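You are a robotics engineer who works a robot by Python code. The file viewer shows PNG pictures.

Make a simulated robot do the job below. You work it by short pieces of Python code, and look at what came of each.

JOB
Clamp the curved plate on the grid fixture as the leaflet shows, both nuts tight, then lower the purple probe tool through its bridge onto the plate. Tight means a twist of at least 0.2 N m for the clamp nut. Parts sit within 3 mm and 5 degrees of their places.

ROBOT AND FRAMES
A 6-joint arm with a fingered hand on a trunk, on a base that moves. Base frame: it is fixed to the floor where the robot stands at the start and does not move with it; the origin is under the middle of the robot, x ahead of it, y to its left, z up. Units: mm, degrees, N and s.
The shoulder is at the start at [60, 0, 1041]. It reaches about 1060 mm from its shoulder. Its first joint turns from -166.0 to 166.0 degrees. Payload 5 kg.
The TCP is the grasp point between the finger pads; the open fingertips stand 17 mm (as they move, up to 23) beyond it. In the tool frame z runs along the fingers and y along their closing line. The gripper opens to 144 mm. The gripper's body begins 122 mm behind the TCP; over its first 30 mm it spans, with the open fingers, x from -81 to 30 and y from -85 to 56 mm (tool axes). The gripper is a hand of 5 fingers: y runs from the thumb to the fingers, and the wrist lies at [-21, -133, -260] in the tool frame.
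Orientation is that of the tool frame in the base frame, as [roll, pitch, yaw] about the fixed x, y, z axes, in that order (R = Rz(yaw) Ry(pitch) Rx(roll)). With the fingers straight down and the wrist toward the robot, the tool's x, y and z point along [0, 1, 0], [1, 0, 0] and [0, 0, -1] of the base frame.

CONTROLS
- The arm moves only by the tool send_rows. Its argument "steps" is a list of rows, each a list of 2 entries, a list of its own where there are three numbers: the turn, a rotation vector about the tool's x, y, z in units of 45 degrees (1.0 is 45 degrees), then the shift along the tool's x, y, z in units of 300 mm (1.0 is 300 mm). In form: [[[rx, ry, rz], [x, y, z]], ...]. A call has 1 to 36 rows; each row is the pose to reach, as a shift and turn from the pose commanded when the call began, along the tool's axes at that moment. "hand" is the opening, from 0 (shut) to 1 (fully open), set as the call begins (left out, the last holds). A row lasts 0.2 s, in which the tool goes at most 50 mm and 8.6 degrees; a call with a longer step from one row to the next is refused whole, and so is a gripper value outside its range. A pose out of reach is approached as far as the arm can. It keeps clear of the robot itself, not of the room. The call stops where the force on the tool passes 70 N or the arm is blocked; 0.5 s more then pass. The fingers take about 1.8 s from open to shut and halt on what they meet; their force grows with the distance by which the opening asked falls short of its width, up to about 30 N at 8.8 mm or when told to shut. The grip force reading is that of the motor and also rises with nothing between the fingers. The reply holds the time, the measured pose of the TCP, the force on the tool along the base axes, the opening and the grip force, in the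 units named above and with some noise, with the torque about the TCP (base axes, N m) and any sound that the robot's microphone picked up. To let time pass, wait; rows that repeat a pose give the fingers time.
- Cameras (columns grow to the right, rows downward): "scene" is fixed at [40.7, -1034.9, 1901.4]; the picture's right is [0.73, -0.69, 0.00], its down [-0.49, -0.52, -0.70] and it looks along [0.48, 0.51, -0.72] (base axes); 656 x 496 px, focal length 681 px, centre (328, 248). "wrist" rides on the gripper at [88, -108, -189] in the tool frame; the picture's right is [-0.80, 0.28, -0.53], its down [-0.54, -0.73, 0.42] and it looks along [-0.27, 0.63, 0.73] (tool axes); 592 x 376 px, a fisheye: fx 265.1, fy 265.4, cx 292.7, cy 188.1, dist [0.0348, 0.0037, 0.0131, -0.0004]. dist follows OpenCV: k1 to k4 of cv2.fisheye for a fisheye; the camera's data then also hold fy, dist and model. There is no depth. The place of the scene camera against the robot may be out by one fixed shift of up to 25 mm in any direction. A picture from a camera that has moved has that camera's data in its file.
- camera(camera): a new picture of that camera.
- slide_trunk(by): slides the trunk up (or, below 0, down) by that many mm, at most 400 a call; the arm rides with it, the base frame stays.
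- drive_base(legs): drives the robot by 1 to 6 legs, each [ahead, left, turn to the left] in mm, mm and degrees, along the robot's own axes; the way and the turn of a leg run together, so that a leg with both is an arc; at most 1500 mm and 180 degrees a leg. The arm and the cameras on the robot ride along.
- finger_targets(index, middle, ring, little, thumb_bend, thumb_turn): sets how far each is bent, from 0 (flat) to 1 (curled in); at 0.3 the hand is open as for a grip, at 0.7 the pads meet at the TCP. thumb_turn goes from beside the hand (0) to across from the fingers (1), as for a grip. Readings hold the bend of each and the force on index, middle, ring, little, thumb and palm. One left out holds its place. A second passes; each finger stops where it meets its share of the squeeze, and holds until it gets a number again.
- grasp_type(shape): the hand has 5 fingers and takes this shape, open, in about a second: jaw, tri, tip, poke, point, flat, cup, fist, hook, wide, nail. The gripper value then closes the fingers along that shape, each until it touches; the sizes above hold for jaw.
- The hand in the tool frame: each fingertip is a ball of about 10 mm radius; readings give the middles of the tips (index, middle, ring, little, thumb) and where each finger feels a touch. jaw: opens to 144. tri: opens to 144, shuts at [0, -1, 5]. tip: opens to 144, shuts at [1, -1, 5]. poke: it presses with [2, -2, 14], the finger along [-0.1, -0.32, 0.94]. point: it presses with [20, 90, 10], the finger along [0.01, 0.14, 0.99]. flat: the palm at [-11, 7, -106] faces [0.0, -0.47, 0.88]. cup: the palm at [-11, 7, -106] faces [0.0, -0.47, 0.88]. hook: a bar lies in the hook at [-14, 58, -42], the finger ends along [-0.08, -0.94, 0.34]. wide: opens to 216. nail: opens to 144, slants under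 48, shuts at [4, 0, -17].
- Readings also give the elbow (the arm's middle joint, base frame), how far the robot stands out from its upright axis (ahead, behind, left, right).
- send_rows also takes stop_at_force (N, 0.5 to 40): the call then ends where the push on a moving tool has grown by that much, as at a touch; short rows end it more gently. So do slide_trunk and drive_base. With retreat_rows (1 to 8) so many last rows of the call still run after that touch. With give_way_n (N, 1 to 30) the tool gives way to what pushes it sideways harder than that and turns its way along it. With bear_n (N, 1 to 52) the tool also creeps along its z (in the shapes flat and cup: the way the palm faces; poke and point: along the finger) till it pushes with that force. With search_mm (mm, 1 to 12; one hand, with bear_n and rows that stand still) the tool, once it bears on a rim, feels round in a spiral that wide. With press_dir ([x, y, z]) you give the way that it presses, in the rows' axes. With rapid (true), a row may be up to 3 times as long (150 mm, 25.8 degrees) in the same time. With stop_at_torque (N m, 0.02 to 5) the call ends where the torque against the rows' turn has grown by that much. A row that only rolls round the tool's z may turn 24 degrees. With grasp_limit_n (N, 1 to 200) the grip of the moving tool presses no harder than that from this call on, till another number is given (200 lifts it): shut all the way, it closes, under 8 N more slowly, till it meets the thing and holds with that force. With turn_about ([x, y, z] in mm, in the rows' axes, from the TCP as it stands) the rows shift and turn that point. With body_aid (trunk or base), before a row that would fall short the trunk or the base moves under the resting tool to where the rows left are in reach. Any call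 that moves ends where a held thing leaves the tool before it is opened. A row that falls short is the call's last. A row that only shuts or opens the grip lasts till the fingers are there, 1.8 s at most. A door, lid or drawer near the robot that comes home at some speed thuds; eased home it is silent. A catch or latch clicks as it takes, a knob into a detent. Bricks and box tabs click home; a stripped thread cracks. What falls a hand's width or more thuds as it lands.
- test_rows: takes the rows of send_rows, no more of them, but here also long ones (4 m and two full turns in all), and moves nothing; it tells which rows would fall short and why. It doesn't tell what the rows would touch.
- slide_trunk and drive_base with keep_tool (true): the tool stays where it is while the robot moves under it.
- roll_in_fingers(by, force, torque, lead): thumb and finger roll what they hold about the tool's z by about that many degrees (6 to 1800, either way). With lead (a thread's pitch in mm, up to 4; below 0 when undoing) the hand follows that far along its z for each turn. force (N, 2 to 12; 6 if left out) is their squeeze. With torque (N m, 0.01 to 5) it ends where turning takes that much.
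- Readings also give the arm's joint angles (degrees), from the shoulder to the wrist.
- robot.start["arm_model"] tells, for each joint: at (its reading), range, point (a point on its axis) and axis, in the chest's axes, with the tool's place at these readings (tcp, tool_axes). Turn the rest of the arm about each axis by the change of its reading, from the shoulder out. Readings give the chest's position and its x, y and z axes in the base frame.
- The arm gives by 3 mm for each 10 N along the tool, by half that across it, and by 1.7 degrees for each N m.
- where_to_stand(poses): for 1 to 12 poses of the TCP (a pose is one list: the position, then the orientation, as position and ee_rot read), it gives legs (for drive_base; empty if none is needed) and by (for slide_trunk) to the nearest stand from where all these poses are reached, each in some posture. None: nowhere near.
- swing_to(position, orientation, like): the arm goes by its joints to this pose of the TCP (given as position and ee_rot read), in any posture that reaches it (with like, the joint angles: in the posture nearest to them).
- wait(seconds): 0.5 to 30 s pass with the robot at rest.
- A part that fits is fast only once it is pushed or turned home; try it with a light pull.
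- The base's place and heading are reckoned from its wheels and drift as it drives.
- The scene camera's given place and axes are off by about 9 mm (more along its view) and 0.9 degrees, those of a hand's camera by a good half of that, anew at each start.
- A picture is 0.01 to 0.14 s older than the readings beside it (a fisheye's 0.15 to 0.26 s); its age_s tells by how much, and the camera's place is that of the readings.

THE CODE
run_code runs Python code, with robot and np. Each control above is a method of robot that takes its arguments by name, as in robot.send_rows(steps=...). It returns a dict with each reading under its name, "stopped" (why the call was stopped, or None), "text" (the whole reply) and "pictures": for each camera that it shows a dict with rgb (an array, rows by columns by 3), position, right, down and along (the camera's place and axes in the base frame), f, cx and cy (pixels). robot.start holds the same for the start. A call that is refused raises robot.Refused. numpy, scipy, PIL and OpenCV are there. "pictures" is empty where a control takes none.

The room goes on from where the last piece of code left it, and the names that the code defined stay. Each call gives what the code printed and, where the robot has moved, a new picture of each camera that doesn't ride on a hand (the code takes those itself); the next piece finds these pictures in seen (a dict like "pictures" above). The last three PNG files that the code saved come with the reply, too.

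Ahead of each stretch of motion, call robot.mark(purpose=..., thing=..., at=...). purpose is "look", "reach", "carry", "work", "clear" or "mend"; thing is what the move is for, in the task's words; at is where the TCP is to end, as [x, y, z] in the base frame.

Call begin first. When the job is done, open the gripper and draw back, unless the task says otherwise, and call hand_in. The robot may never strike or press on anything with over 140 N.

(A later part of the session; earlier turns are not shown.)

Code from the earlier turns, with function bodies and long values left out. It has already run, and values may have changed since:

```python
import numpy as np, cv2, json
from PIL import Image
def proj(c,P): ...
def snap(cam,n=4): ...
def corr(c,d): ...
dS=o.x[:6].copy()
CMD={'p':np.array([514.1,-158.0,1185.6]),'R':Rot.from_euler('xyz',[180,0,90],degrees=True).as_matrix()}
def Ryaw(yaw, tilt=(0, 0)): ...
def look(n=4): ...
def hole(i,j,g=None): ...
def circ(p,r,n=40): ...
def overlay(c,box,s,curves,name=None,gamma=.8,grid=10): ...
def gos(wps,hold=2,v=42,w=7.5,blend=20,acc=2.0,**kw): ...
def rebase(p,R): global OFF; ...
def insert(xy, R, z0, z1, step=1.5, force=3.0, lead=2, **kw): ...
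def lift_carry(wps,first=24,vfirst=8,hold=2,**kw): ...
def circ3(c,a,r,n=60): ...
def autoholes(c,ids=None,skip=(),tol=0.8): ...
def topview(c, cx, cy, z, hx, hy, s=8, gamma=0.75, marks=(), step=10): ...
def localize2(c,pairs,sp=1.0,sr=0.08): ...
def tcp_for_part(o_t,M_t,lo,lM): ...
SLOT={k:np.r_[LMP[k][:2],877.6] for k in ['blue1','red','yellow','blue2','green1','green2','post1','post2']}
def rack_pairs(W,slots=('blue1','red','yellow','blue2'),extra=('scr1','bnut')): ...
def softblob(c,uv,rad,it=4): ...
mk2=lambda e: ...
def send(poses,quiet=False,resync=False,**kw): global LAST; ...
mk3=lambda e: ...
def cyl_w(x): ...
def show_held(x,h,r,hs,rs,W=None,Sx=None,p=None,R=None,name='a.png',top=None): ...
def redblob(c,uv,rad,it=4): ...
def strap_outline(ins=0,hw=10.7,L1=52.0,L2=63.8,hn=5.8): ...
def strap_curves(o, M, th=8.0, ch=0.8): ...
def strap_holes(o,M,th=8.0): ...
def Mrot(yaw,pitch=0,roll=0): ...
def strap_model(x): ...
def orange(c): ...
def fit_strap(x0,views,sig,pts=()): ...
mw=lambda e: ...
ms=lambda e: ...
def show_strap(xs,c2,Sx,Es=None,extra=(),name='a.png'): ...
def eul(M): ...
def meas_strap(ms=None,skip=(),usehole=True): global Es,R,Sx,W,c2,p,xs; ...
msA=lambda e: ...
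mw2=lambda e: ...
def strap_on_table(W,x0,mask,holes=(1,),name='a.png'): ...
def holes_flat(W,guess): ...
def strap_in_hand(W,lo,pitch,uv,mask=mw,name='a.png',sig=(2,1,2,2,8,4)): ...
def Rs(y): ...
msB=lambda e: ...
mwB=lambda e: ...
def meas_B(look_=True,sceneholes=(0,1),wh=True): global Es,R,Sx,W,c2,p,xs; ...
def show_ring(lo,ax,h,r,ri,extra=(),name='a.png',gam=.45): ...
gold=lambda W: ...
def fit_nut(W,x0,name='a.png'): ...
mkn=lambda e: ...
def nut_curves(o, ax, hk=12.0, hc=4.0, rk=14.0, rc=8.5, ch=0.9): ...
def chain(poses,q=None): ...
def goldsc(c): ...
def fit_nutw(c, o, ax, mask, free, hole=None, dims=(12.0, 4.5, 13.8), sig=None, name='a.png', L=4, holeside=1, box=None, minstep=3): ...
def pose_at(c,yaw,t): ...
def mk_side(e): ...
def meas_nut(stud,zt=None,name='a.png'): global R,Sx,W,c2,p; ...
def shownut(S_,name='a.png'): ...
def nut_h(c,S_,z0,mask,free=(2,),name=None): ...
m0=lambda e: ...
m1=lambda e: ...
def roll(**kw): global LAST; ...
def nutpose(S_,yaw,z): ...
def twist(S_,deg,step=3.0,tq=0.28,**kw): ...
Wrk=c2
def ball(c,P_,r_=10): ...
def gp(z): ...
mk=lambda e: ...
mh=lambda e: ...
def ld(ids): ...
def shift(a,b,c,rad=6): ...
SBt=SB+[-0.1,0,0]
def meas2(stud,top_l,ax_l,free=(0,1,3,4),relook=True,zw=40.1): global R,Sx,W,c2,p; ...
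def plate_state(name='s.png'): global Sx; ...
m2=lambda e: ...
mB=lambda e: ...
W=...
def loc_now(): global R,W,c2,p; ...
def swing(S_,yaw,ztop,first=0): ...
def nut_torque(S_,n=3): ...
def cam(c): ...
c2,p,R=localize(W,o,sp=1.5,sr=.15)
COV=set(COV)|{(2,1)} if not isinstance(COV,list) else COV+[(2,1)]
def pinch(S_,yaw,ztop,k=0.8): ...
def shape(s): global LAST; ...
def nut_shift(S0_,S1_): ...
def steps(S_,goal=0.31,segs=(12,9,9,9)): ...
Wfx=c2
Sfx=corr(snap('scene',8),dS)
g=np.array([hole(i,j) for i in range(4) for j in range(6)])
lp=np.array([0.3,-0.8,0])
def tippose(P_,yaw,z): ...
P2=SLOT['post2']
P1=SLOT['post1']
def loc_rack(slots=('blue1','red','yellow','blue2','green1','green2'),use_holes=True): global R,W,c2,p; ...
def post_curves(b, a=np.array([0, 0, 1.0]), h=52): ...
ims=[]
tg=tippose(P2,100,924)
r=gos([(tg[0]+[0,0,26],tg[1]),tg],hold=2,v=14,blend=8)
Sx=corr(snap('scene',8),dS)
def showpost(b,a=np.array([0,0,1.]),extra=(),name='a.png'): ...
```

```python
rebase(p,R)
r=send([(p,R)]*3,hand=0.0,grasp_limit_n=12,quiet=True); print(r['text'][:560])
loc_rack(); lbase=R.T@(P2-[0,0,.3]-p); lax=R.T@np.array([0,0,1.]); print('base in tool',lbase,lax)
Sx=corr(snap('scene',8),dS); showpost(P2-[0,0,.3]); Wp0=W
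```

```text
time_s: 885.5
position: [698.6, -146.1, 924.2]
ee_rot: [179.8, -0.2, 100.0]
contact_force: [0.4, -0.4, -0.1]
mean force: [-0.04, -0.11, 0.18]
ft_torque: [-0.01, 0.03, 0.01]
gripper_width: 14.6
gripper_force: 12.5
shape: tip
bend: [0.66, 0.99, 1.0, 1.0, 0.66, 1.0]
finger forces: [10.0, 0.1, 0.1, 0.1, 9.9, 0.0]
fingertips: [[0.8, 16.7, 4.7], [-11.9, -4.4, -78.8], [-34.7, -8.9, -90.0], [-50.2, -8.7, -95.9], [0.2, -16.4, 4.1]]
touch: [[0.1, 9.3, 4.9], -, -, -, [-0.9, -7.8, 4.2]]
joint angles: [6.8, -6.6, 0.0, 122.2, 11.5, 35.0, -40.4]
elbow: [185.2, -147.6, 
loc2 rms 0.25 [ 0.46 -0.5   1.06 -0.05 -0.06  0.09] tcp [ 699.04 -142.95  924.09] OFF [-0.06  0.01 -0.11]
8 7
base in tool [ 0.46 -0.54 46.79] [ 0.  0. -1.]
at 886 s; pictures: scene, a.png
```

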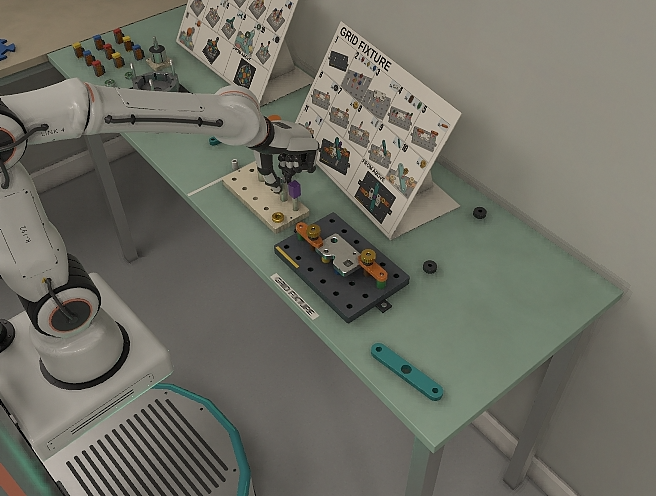

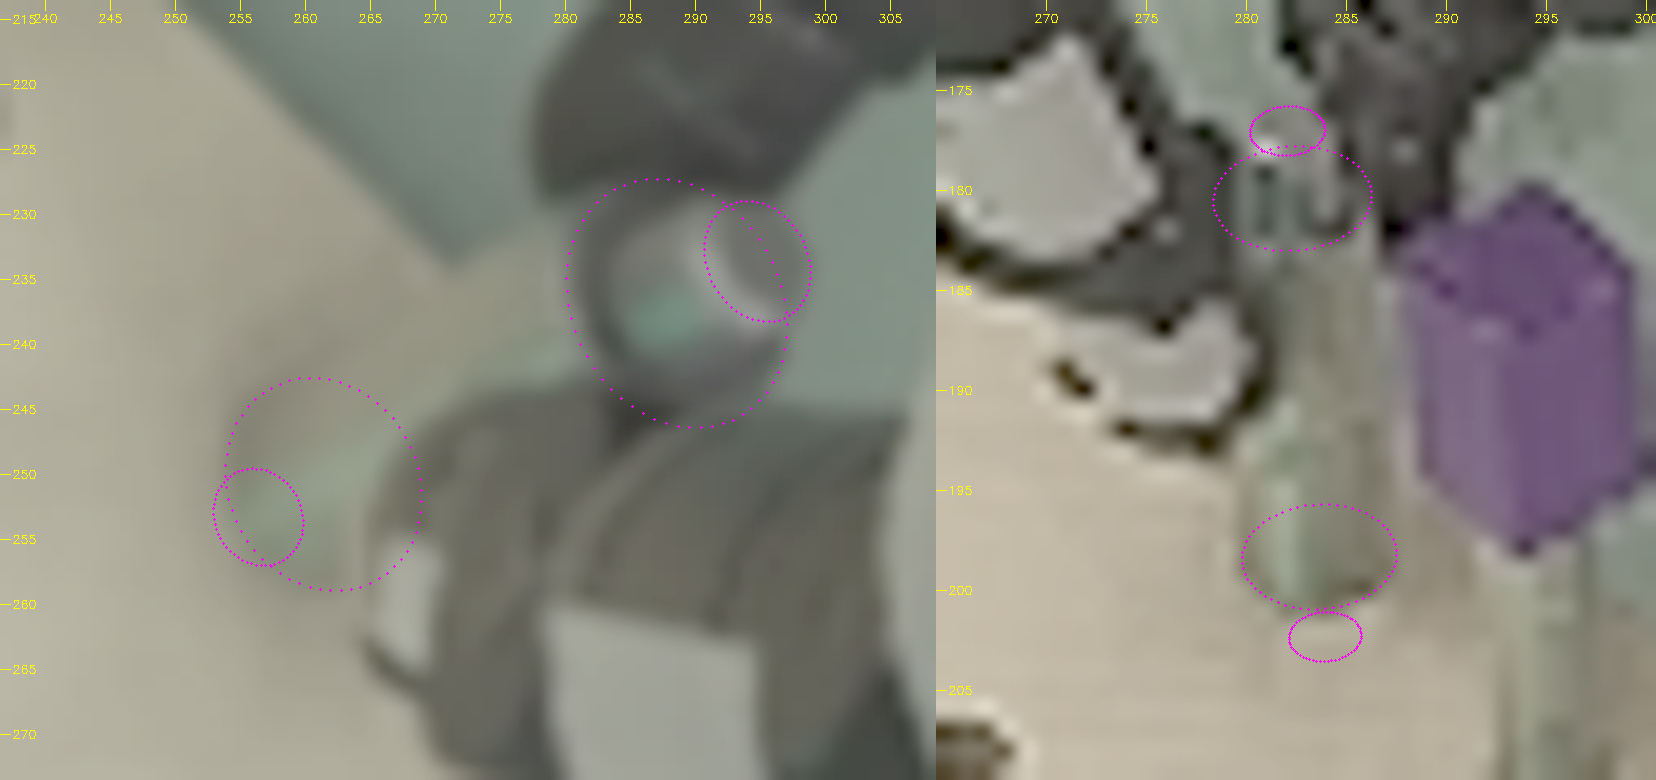

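```python
rebase(p,R); H1=hole(3,2); Rp=Ryaw(100)
def post_pose(H,zb,Rr): return (np.array([H[0],H[1],zb])-Rr@lbase,Rr)   # zb: height of the body's underside
tg=post_pose(H1,900.5,Rp)
robot.mark(purpose='carry',thing='first steel post',at=[float(v) for v in tg[0]-[0,0,20]])
r=lift_carry([(p+[2,0,98],Rp),(np.array([718,-300,1020.]),Rp),(tg[0]+[0,0,40],Rp),tg],first=21,vfirst=7)
loc_now(); Sx=corr(snap('scene',8),dS); print('base',p+R@lbase,H1)
showpost(p+R@lbase,R@lax,[circ(H1,4.2)])
```

```text
{'stopped': None, 'time_s': 889.5, 'position': [718.9, -352.3, 946.6], 'ee_rot': [-179.8, 0.2, 99.8], 'contact_force': [-0.2, -0.8, -0.6], 'ft_torque': [0.0, -0.04, 0.03], 'gripper_width': 14.7, 'gripper_force': 12.6, 'finger forces': [9.6, 0.1, 0.0, 0.0, 9.7, 0.0], 'joint angles': [31.7, 6.3, 0.0, 104.6, 20.1, 52.5, -74.7]}
tips [0.8, 16.7, 4.7] [0.2, -16.4, 4.1] [[0.6, 9.0, 4.9], None, None, None, [0.0, -7.8, 4.3]]
loc n 7 rms 0.11 corr [-0.25  1.35 -0.63 -0.18  0.08 -0.05] tcp [ 719.2  -350.55  946.84] OFF [-1.56 -2.41 -0.45] rot [ 0.22 -0.32  0.17]
base [ 718.46 -350.48  900.05] [ 720.15 -347.78  880.4 ]
at 890 s; pictures: scene, a.png
```

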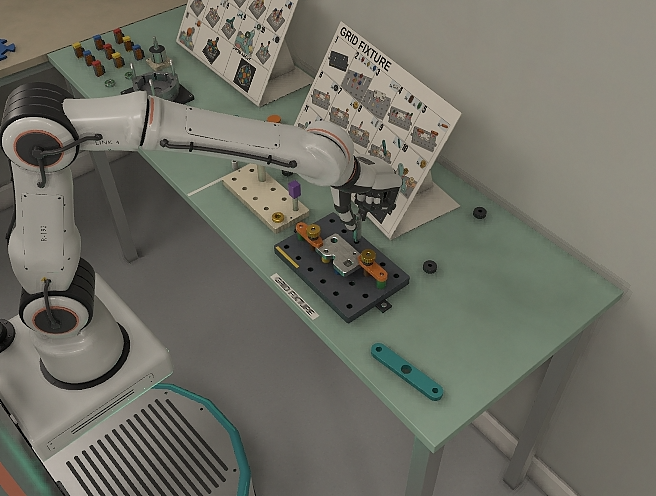

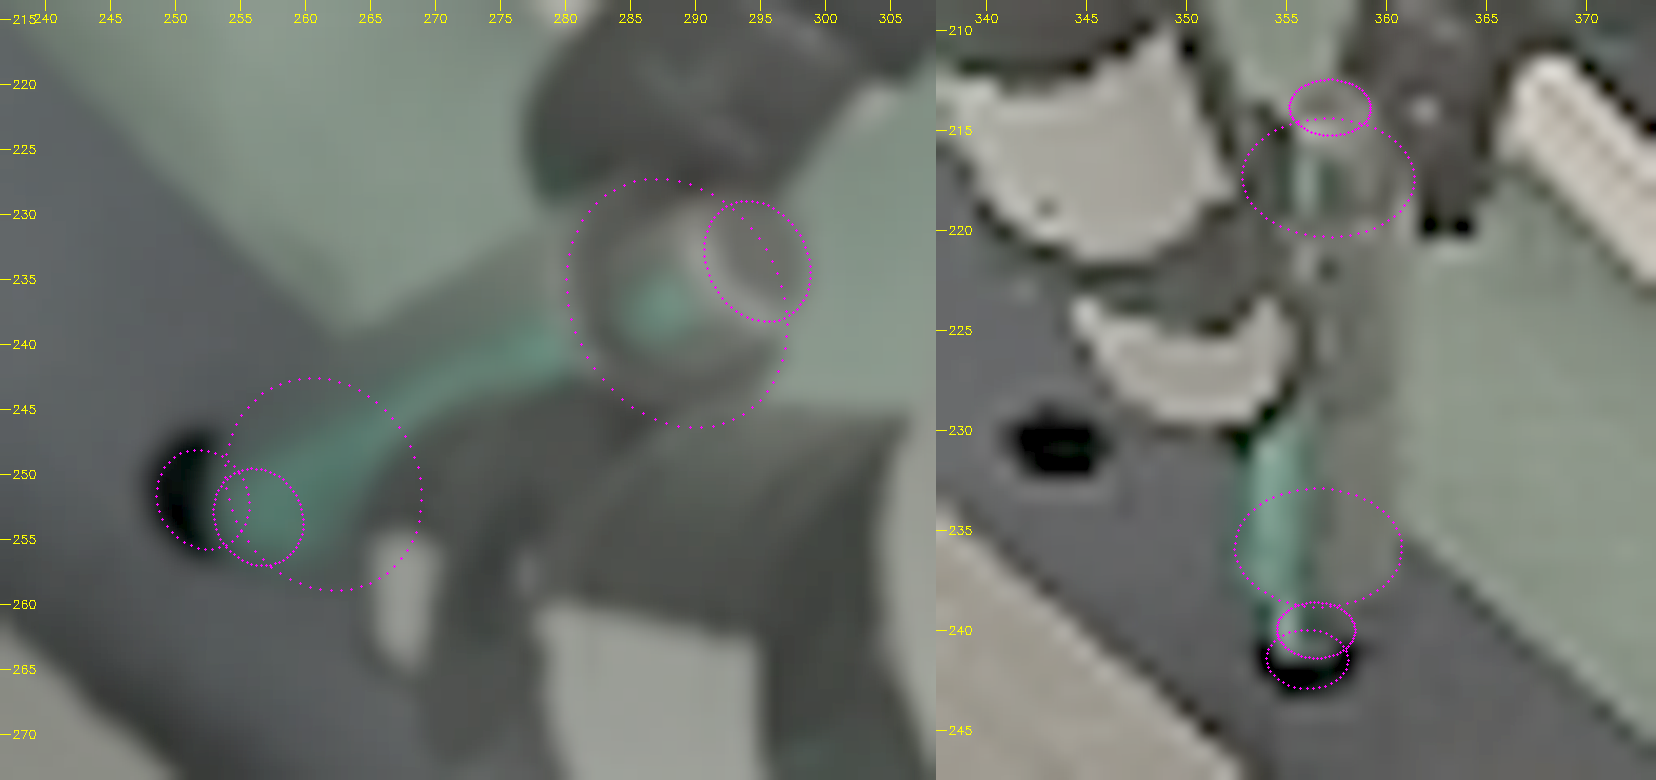

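```python
rebase(p,R); lbase=lbase+[0.45,-0.1,0]; tg=post_pose(H1,895.6,R)
r=gos([(tg[0],Rp)],hold=2,v=8)
loc_now(); Sx=corr(snap('scene',8),dS); print('tip',p+R@(lbase-12*lax),H1)
showpost(p+R@lbase,R@lax,[circ(H1,5)])
```

```text
{'stopped': None, 'time_s': 890.7, 'position': [721.9, -348.6, 943.2], 'ee_rot': [179.9, -0.1, 100.3], 'contact_force': [0.0, -1.0, -1.8], 'ft_torque': [0.02, 0.05, -0.03], 'gripper_width': 14.7, 'gripper_force': 11.1, 'finger forces': [9.7, 0.0, 0.1, 0.1, 9.6, 0.0], 'joint angles': [31.6, 6.6, 0.0, 105.0, 21.4, 52.1, -75.8]}
loc n 7 rms 0.09 corr [-0.64  1.32 -0.57 -0.23 -0.03 -0.16] tcp [ 720.44 -346.59  942.79] OFF [-0.63  1.69  0.4 ] rot [-0.1   0.   -0.32]
tip [ 719.74 -345.81  884.  ] [ 720.15 -347.78  880.4 ]
at 891 s; pictures: scene, a.png
```

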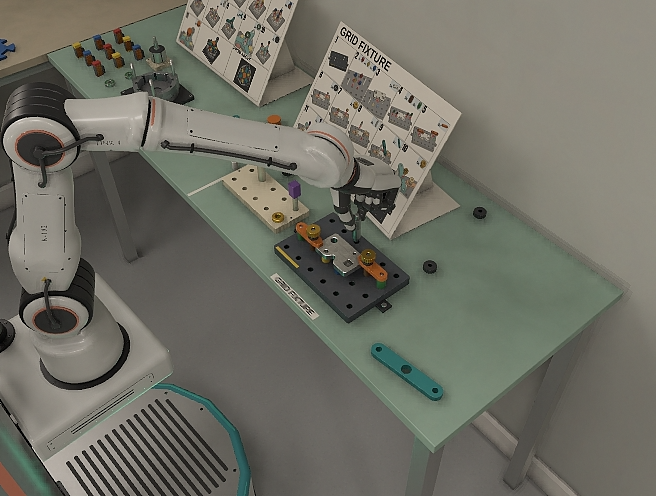

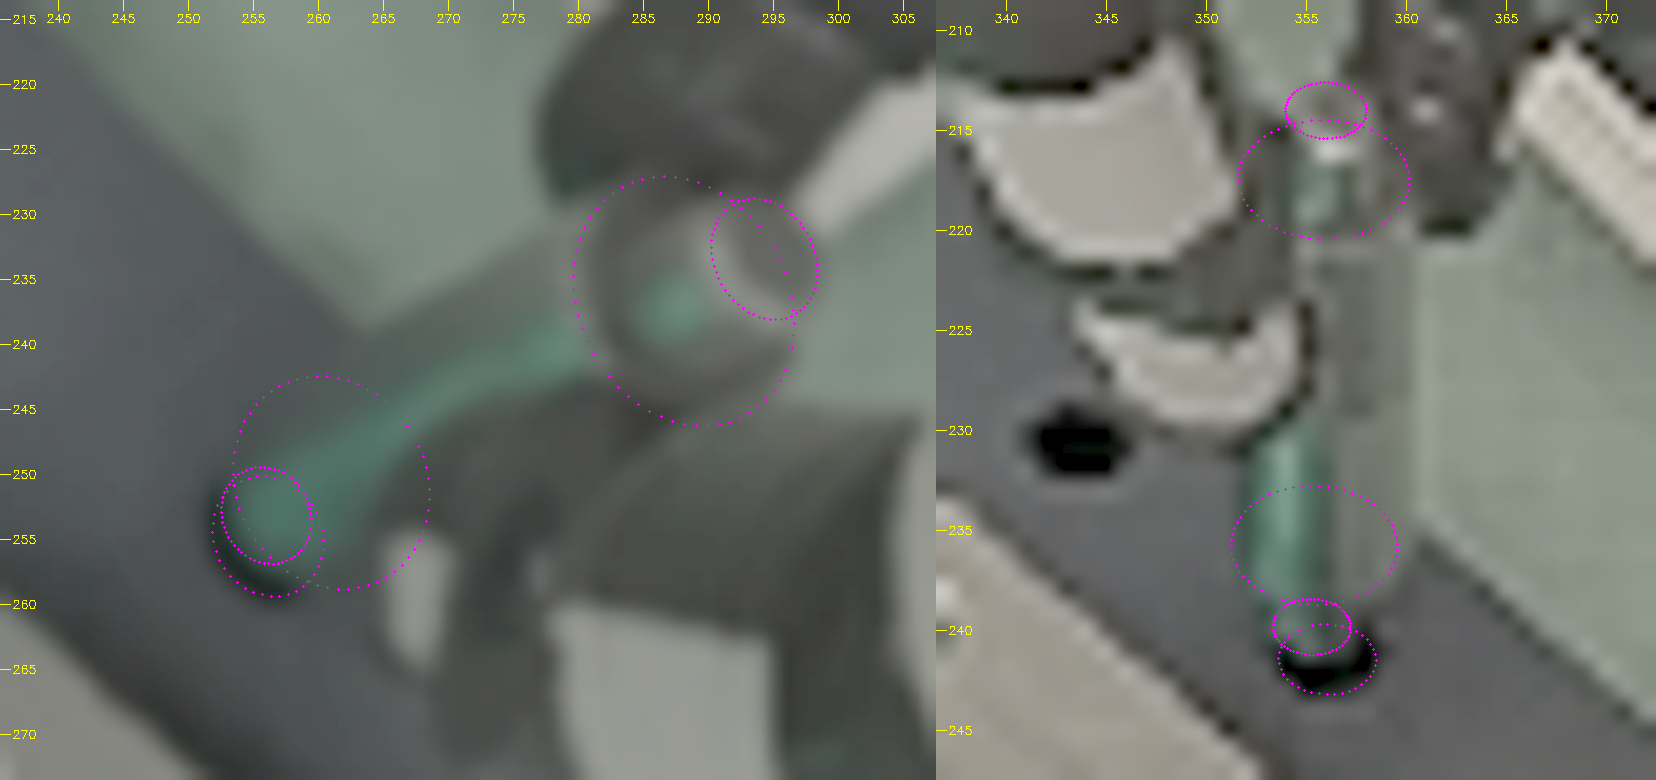

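```python
rebase(p,R); lbase=lbase-[0.45,-0.1,0]; tip=p+R@(lbase-12*lax)
r=gos([(p+np.r_[(H1-tip)[:2]*0.8,-1.0],R)],hold=2,v=8)
loc_now(); Sx=corr(snap('scene',8),dS); print('tip',p+R@(lbase-12*lax),H1)
showpost(p+R@lbase,R@lax,[circ(H1,5)])
```

```text
{'stopped': None, 'time_s': 891.6, 'position': [720.6, -350.1, 941.2], 'ee_rot': [179.9, -0.1, 100.3], 'contact_force': [-0.1, -0.5, -0.5], 'ft_torque': [0.03, 0.02, 0.04], 'gripper_width': 14.7, 'gripper_force': 11.5, 'finger forces': [9.7, 0.0, 0.1, 0.0, 9.6, 0.0], 'joint angles': [31.7, 6.7, 0.0, 105.0, 21.5, 52.1, -76.0]}
loc n 7 rms 0.08 corr [-0.28  0.62 -0.08 -0.12  0.07 -0.2 ] tcp [ 721.36 -347.82  941.31] OFF [ 0.74  0.   -0.48] rot [ 0.02  0.04 -0.01]
tip [ 720.82 -347.44  882.53] [ 720.15 -347.78  880.4 ]
at 892 s; pictures: scene, a.png
```

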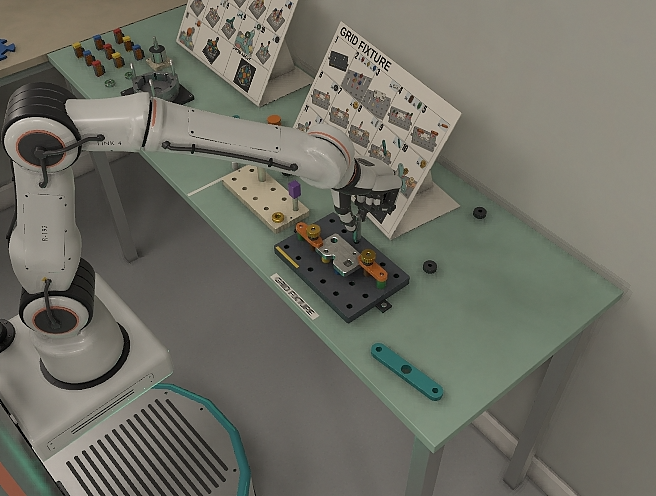

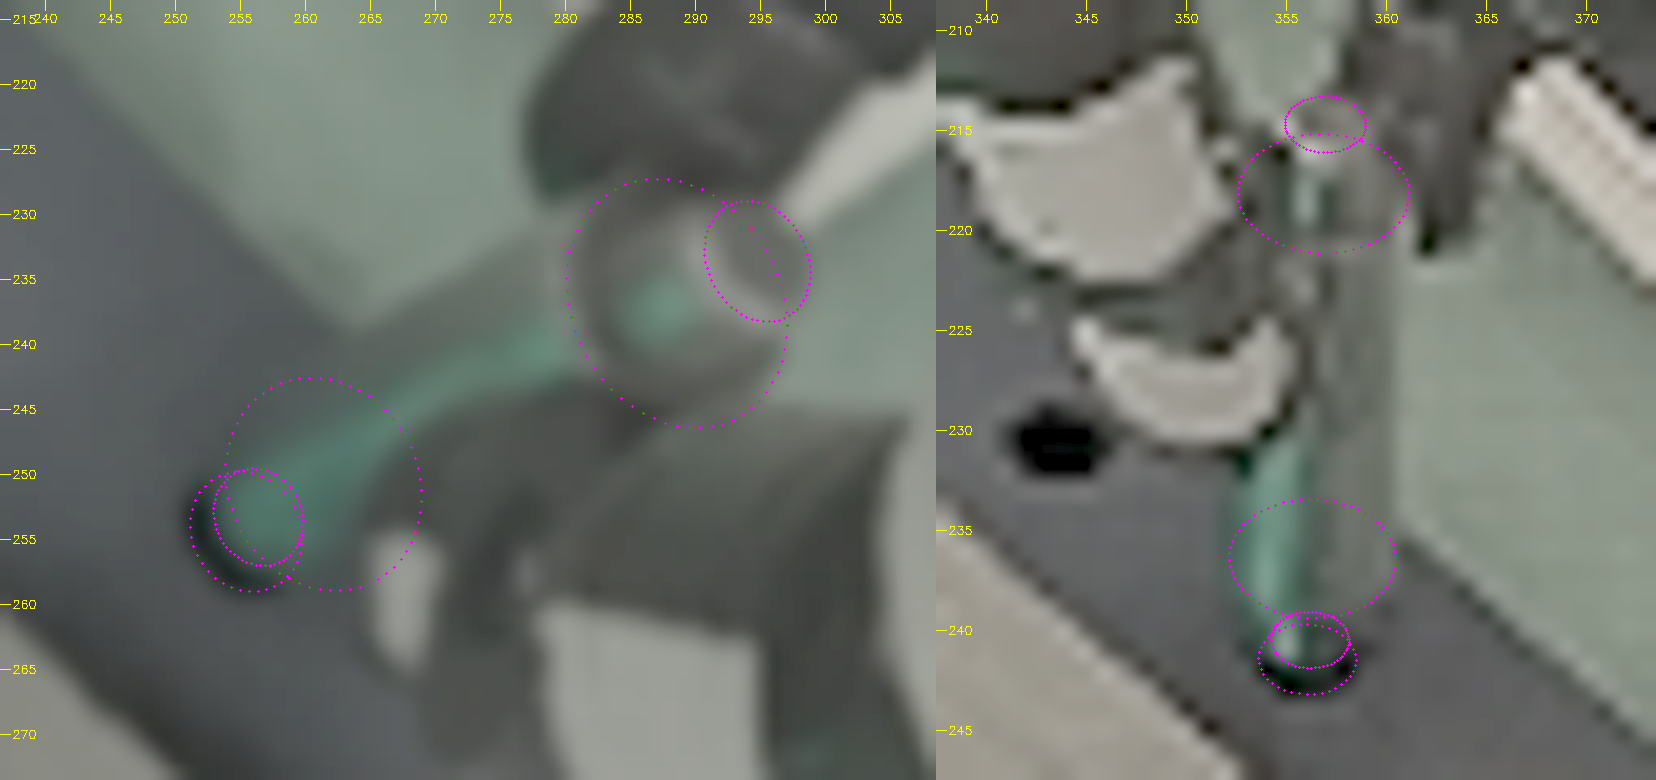

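```python
rebase(p,R); tip=p+R@(lbase-12*lax)
r=insert(p[:2]+(H1-tip)[:2]*0.5,R,p[2]-1,p[2]-18,step=1.2,force=4,lead=1); print(r['text'][:200],r['stopped'])
loc_now(); Sx=corr(snap('scene',8),dS); print('base',p+R@lbase,H1)
showpost(H1,np.array([0,0,1.]))
```

```text
{'stopped': "stopped in row 15: the force on the tool changed by as much as was asked; the commanded pose now lies on the row's line, as far along as the tool got", 'time_s': 895.2, 'position': [720.6, -350.2, 929.0], 'ee_rot': [179.9, -0.1, 100.3], 'contact_force': [-0.5, -0.5, 0.2], 'ft_torque': [0.0, -0.02, 0.01], 'gripper_width': 14.7, 'gripper_force': 12.5, 'finger forces': [10.0, 0.0, 0.0, 0.0, 10.2, 0.0], 'joint angles': [31.7, 7.3, 0.0, 106.3, 23.2, 50.2, -77.0]}
tips [0.8, 16.7, 4.7] [0.2, -16.4, 4.1] [[1.4, 9.1, 4.9], None, None, None, [0.2, -8.1, 3.8]]
time_s: 895.2
position: [720.6, -350.2, 929.0]
ee_rot: [179.9, -0.1, 100.3]
contact_force: [-0.5, -0.5, 0.2]
ft_torque: [0.0, -0.02, 0.01]
gripper_width: 14.7
gripper_force: 12.5
shape: tip
bend: [0.6 stopped in row 15: the force on the tool changed by as much as was asked; the commanded pose now lies on the row's line, as far along as the tool got
loc n 7 rms 0.09 corr [-0.18  0.84 -0.15 -0.19  0.01 -0.06] tcp [ 721.16 -347.3   927.85] OFF [ 0.13  0.69 -1.09] rot [ 0.01 -0.02  0.03]
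base [ 720.6  -346.92  881.06] [ 720.15 -347.78  880.4 ]
at 895 s; pictures: scene, a.png
```

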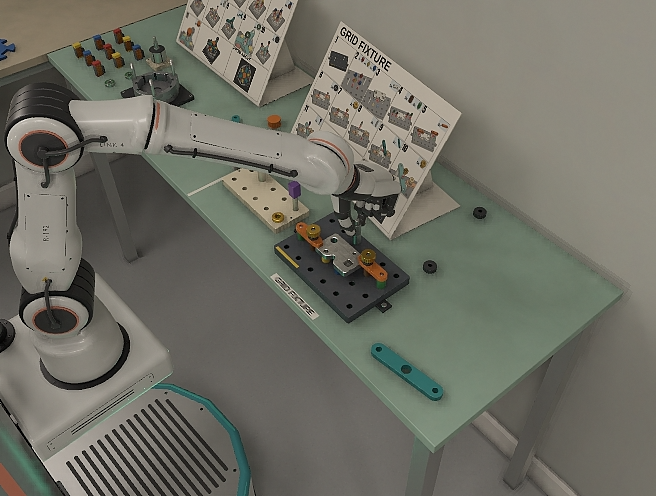

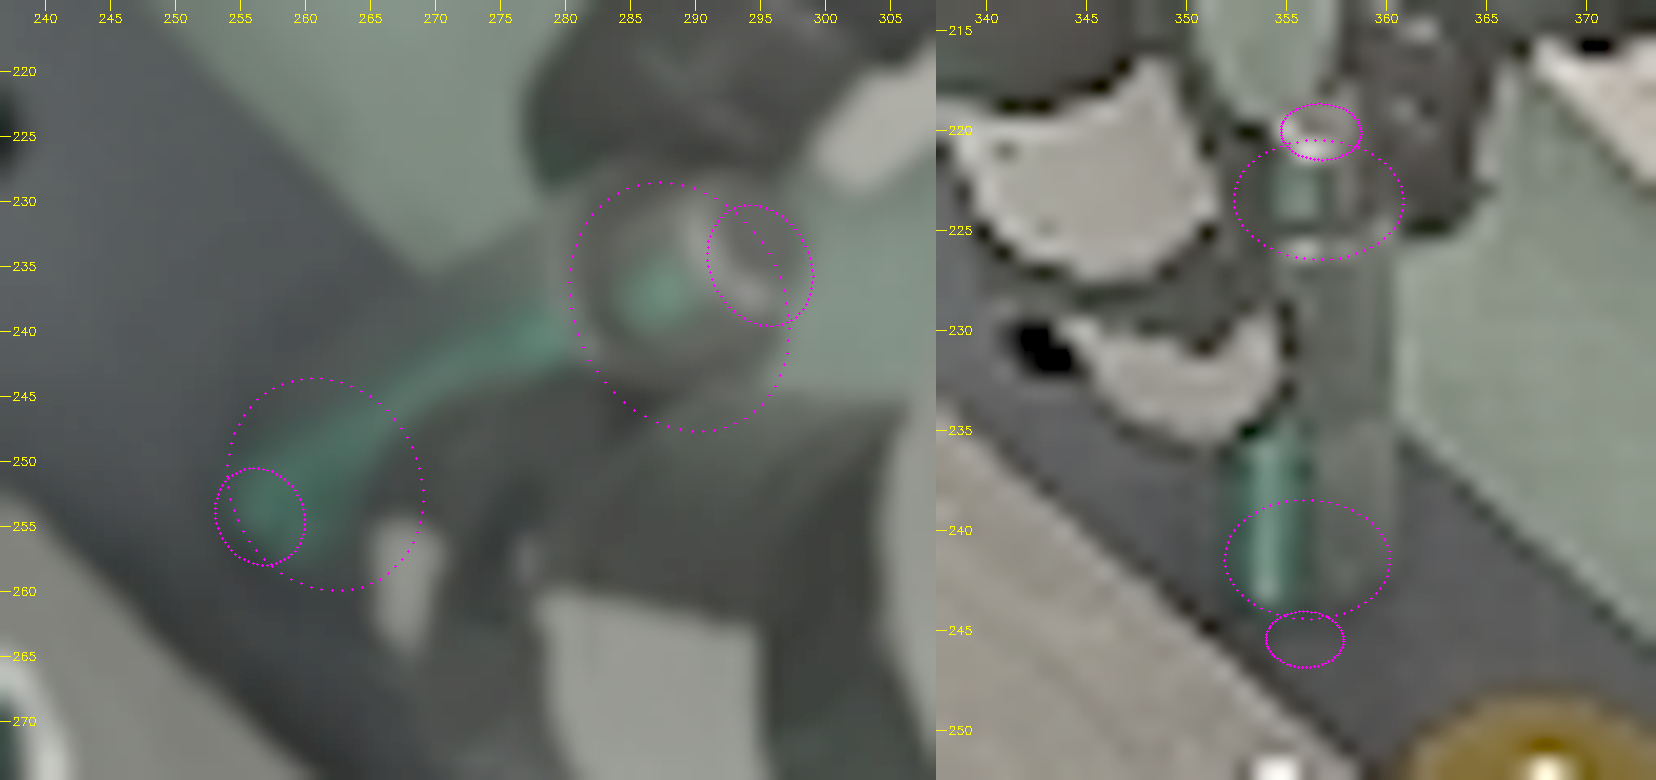

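```python
rebase(p,R)
r=send([(p,R)]*3,bear_n=6,resync=True,quiet=True); print(r['position'],r['contact_force'],r['touch'])
z_press=r['position'][2]
robot.mark(purpose='clear',thing='first steel post',at=[721.,-347.,985.])
r=send([(CMD['p'].copy(),CMD['R'])]*3,hand=0.21,quiet=True); print(r['position'],r['finger forces'],r['contact_force'])
loc_now(); rebase(p,R); Sx=corr(snap('scene',8),dS); showpost(H1,np.array([0,0,1.]),name='b.png')
robot.mark(purpose='reach',thing='second steel post',at=[float(v) for v in tippose(P1,100,924)[0]])
r=gos([(p+[0,0,58],R),(np.array([708,-130,988.]),Rp),tippose(P1,100,985),tippose(P1,100,964)],hold=2,v=36,blend=18)
loc_rack(); Sx=corr(snap('scene',8),dS); showpost(P1-[0,0,.3]); print('post axis in tool',R.T@(np.array([P1[0],P1[1],p[2]-5])-p))
```

```text
[721.0, -351.1, 927.5] [-0.9, 0.4, 5.1] [[0.6, 9.1, 5.0], None, None, None, [0.3, -7.9, 3.5]]
[722.3, -351.0, 928.5] [0.1, 0.0, 0.0, 0.0, 0.0, 0.0] [-0.5, 0.2, -0.5]
loc n 6 rms 0.05 corr [ 1.05  1.49 -0.16 -0.21 -0.03  0.03] tcp [ 721.81 -348.25  927.48] OFF [ 0.81  2.85 -0.02] rot [0.11 0.06 0.05]
{'stopped': None, 'time_s': 902.5, 'position': [705.1, -61.0, 963.7], 'ee_rot': [179.8, -0.1, 100.0], 'contact_force': [-0.2, -0.3, -1.3], 'ft_torque': [0.0, 0.01, 0.01], 'gripper_width': 30.3, 'gripper_force': 0.1, 'finger forces': [0.1, 0.0, 0.0, 0.0, 0.0, 0.1], 'joint angles': [-5.9, -7.6, 0.0, 117.5, -5.3, 38.4, -17.0]}
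loc2 rms 0.21 [-0.04  1.17 -0.43 -0.04 -0.05  0.1 ] tcp [705.67 -57.13 962.09] OFF [ 0.67  1.71 -1.91]
7 4
post axis in tool [-1.28 -1.76  5.  ]
at 903 s; pictures: scene, b.png, a.png
```

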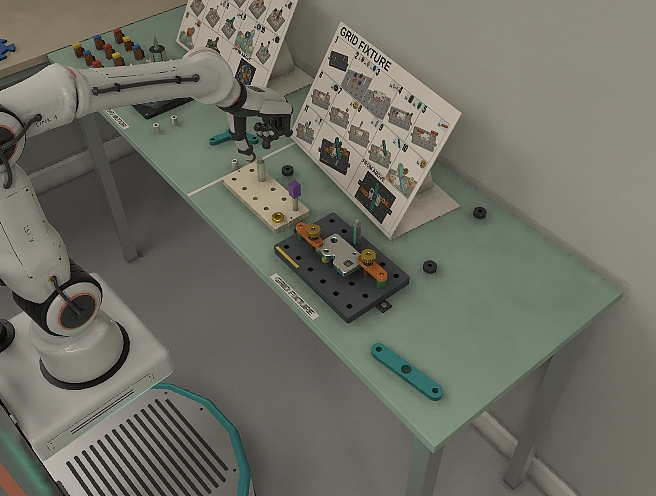

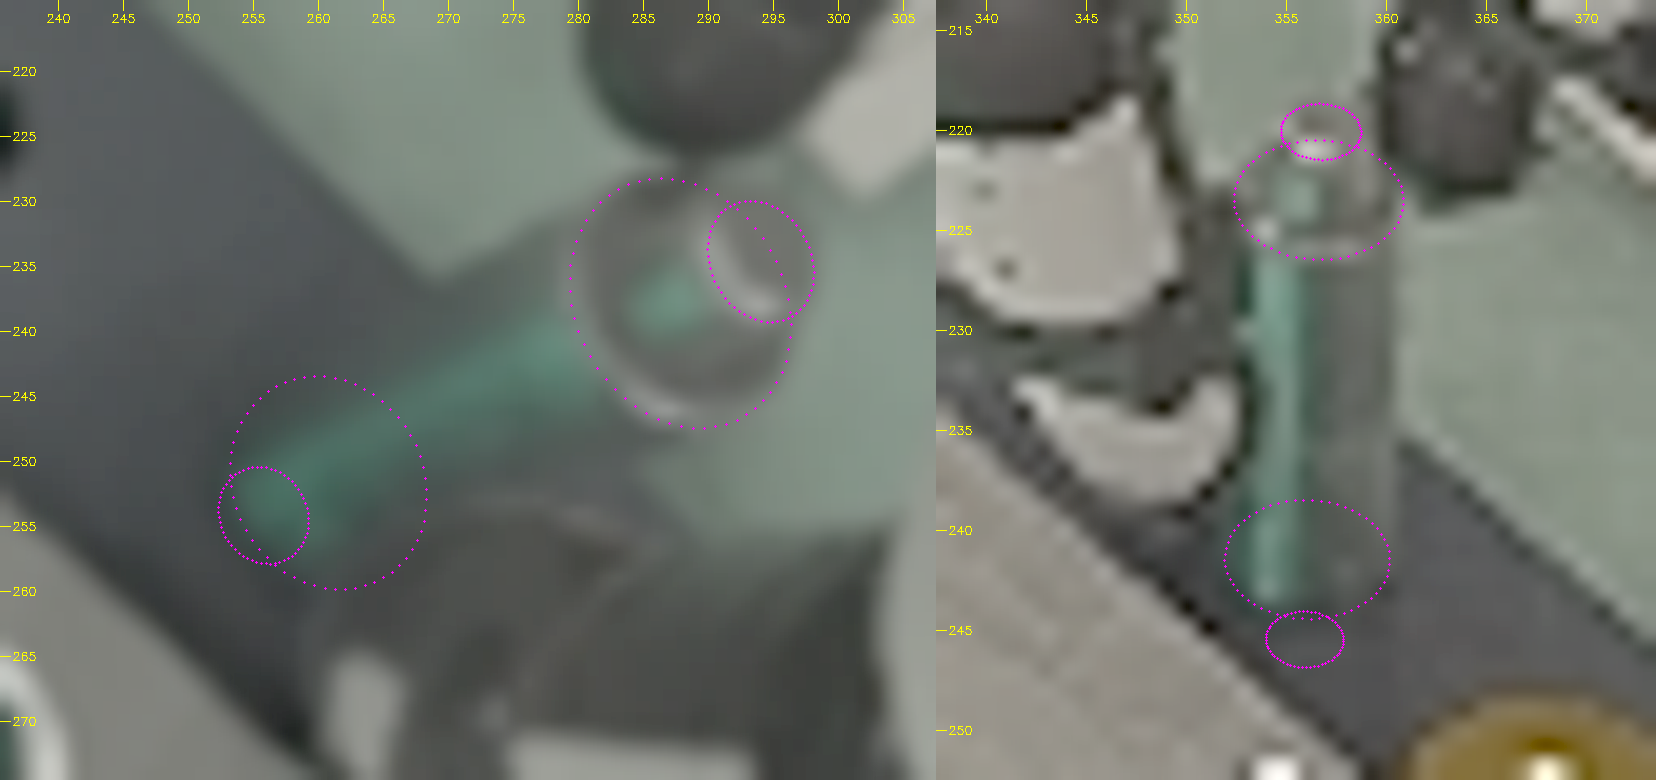

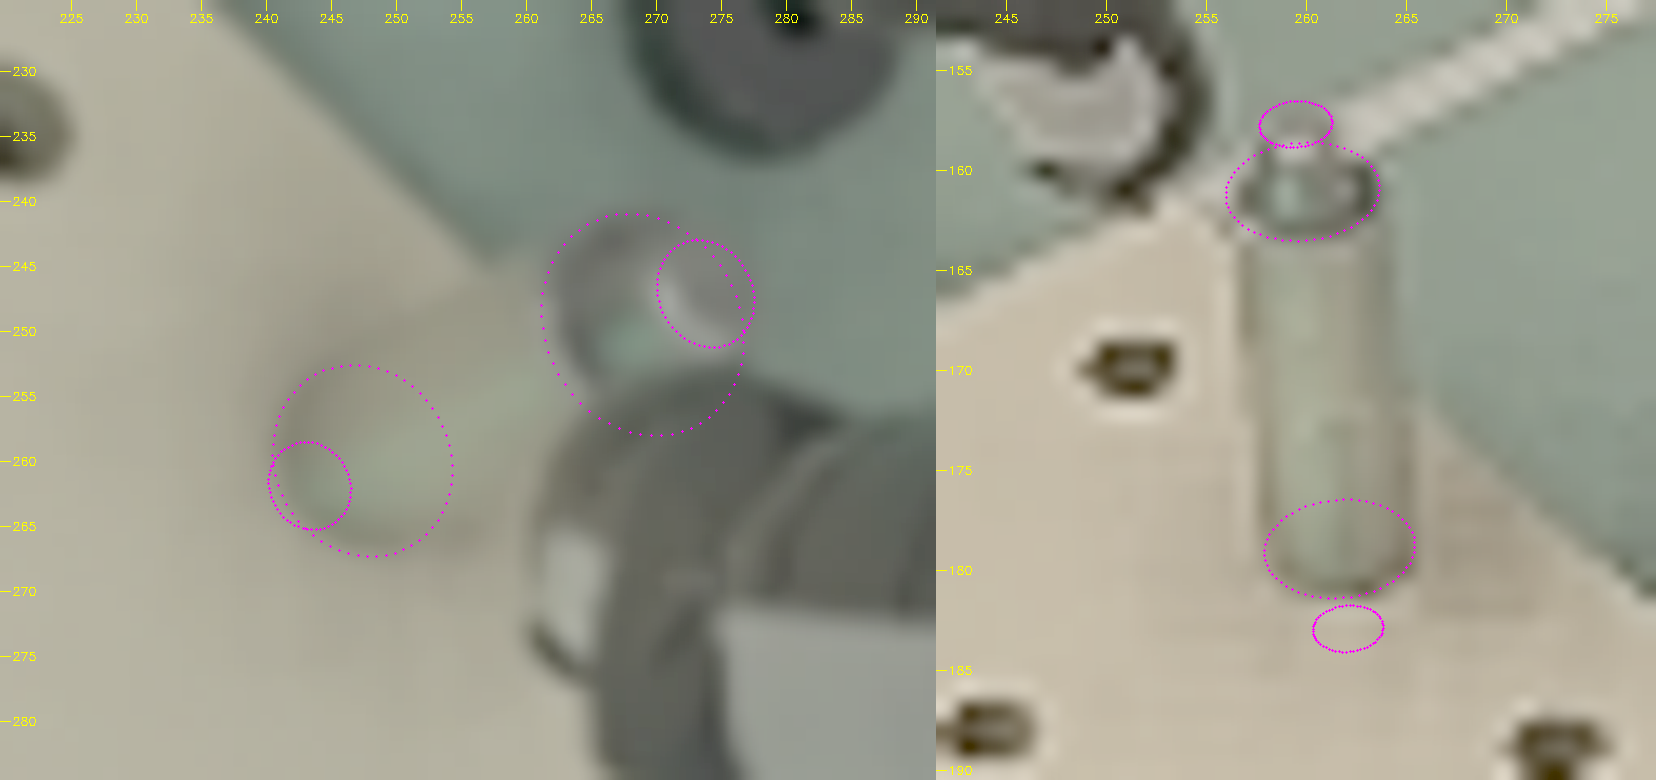

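```python
rebase(p,R); tg=tippose(P1,100,924)
r=gos([(tg[0]+[0,0,24],tg[1]),tg],hold=2,v=14,blend=8)
loc_rack(); la=R.T@(np.array([P1[0],P1[1],p[2]-5])-p); print('post axis in tool',la)
if abs(la[0]-0.3)<1.0 and abs(la[1]+0.5)<1.5:
    rebase(p,R); r=send([(p,R)]*3,hand=0.0,grasp_limit_n=12,quiet=True); print(r['text'][:560])
    loc_rack(); lbase=R.T@(P1-[0,0,.3]-p); lax=R.T@np.array([0,0,1.]); print('base in tool',lbase,lax)
Sx=corr(snap('scene',8),dS); showpost(P1-[0,0,.3])
```

```text
{'stopped': None, 'time_s': 904.0, 'position': [703.9, -63.8, 923.4], 'ee_rot': [179.9, 0.0, 100.0], 'contact_force': [-0.2, 0.2, 0.3], 'ft_torque': [0.02, 0.03, 0.01], 'gripper_width': 30.3, 'gripper_force': 0.1, 'finger forces': [0.0, 0.0, 0.1, 0.0, 0.0, 0.1], 'joint angles': [-5.5, -5.8, 0.0, 121.5, -2.2, 31.8, -16.9]}
loc2 rms 0.22 [ 1.35  0.26  0.78  0.01 -0.05  0.04] tcp [705.31 -60.54 922.47] OFF [ 0.3  -1.7  -1.53]
6 3
post axis in tool [ 2.02 -0.81  5.  ]
at 904 s; pictures: scene, a.png
```

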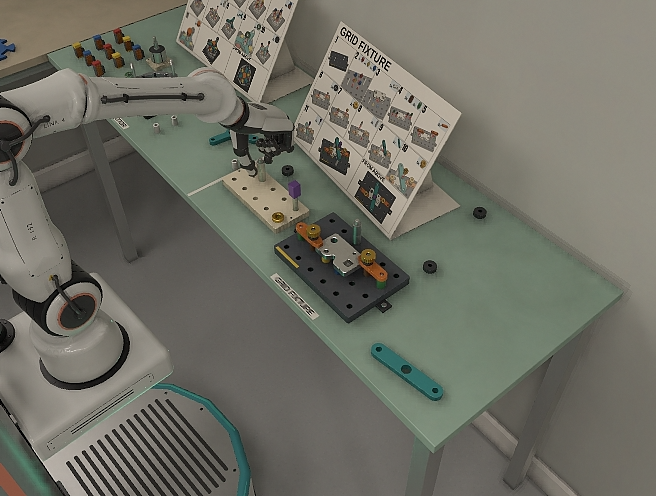

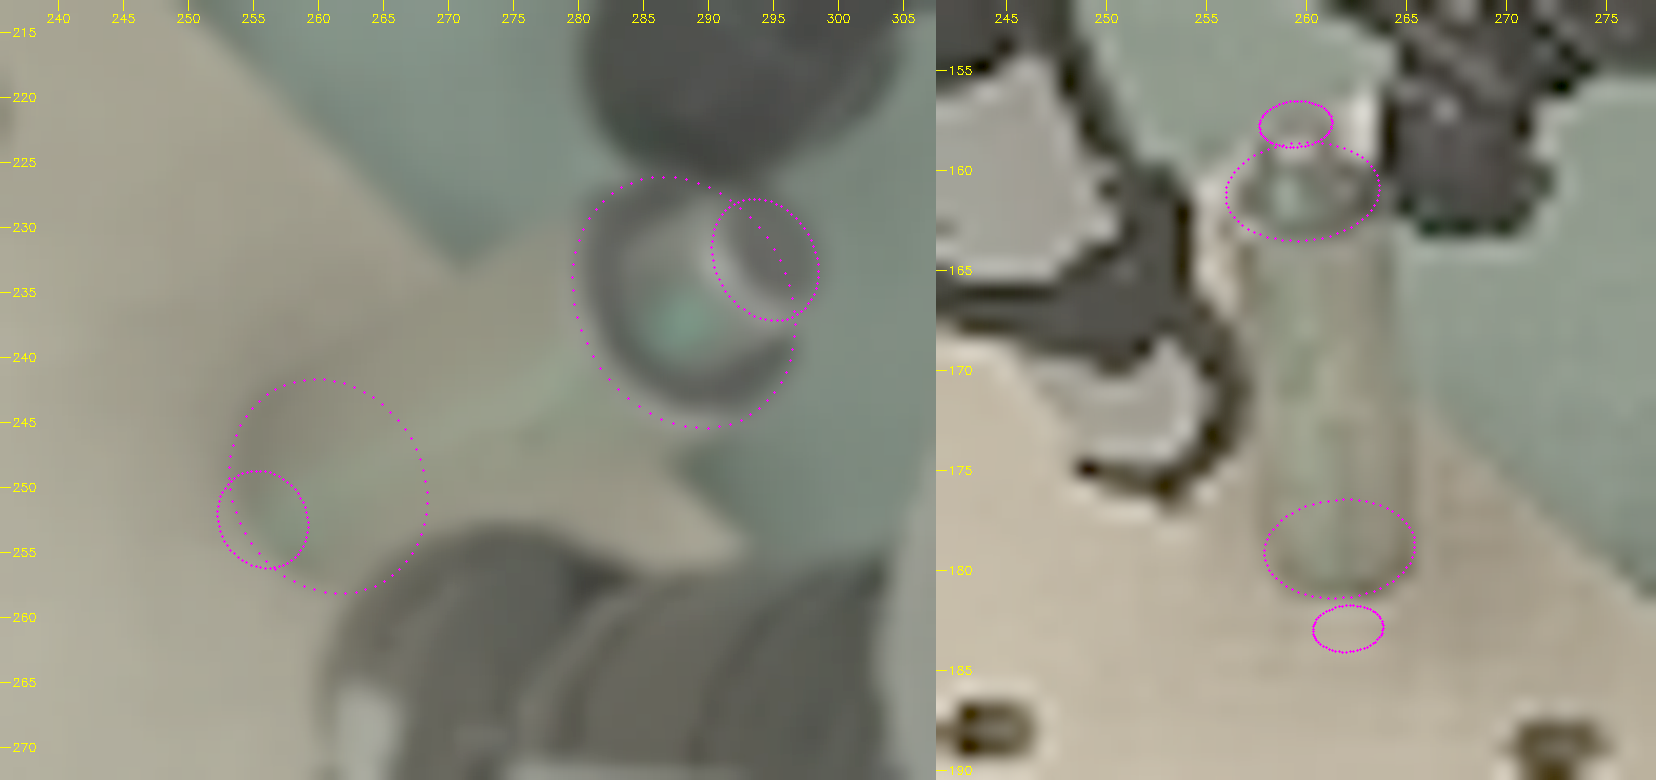

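```python
rebase(p,R); r=gos([(p+R@np.array([1.2,-0.1,-1.0]),R)],hold=1,v=8,hand=0.17)
loc_rack(); la=R.T@(np.array([P1[0],P1[1],p[2]-5])-p); print('post axis in tool',la)
if abs(la[0]-0.3)<1.0 and abs(la[1]+0.5)<1.5:
    rebase(p,R); r=send([(p,R)]*3,hand=0.0,grasp_limit_n=12,quiet=True); print(r['text'][:560])
    loc_rack(); lbase=R.T@(P1-[0,0,.3]-p); lax=R.T@np.array([0,0,1.]); print('base in tool',lbase,lax)
Sx=corr(snap('scene',8),dS); showpost(P1-[0,0,.3])
```

```text
{'stopped': None, 'time_s': 905.5, 'position': [704.4, -61.9, 924.5], 'ee_rot': [179.8, 0.0, 100.0], 'contact_force': [-0.5, 0.7, -0.2], 'ft_torque': [-0.02, -0.03, 0.03], 'gripper_width': 21.2, 'gripper_force': 0.1, 'finger forces': [0.0, 0.0, 0.1, 0.0, 0.1, 0.1], 'joint angles': [-5.8, -5.7, 0.0, 121.3, -2.5, 31.9, -16.4]}
loc2 rms 0.25 [ 0.99  0.37  0.42  0.02 -0.06 -0.03] tcp [705.84 -58.84 923.86] OFF [0.84 0.54 0.4 ]
6 3
post axis in tool [ 0.44 -1.64  5.  ]
time_s: 907.2
position: [704.4, -62.0, 924.1]
ee_rot: [179.8, 0.0, 100.0]
contact_force: [-0.2, -0.3, 0.5]
mean force: [0.25, -0.15, 0.01]
ft_torque: [-0.01, -0.05, 0.01]
gripper_width: 10.3
gripper_force: 11.8
shape: tip
bend: [0.66, 1.0, 1.0, 1.0, 0.67, 1.0]
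finger forces: [11.3, 0.0, 0.0, 0.1, 10.9, 0.0]
fingertips: [[2.2, 15.1, 5.9], [-12.3, -5.4, -80.8], [-36.1, -8.5, -92.2], [-52.0, -8.3, -98.9], [0.1, -18.1, 4.3]]
touch: [[2.2, 8.2, 5.7], -, -, -, [-0.4, -9.6, 4.2]]
joint angles: [-5.8, -5.8, 0.0, 121.4, -2.5, 31.8, -16.4]
elbow: [187.5, -142.4, 1
loc2 rms 0.26 [ 1.06  0.38  0.35  0.03 -0.07 -0.03] tcp [705.85 -58.89 923.53] OFF [ 0.01 -0.05 -0.33]
7 3
base in tool [ 0.43 -1.75 46.23] [ 0.  0. -1.]
at 907 s; pictures: scene, a.png
```

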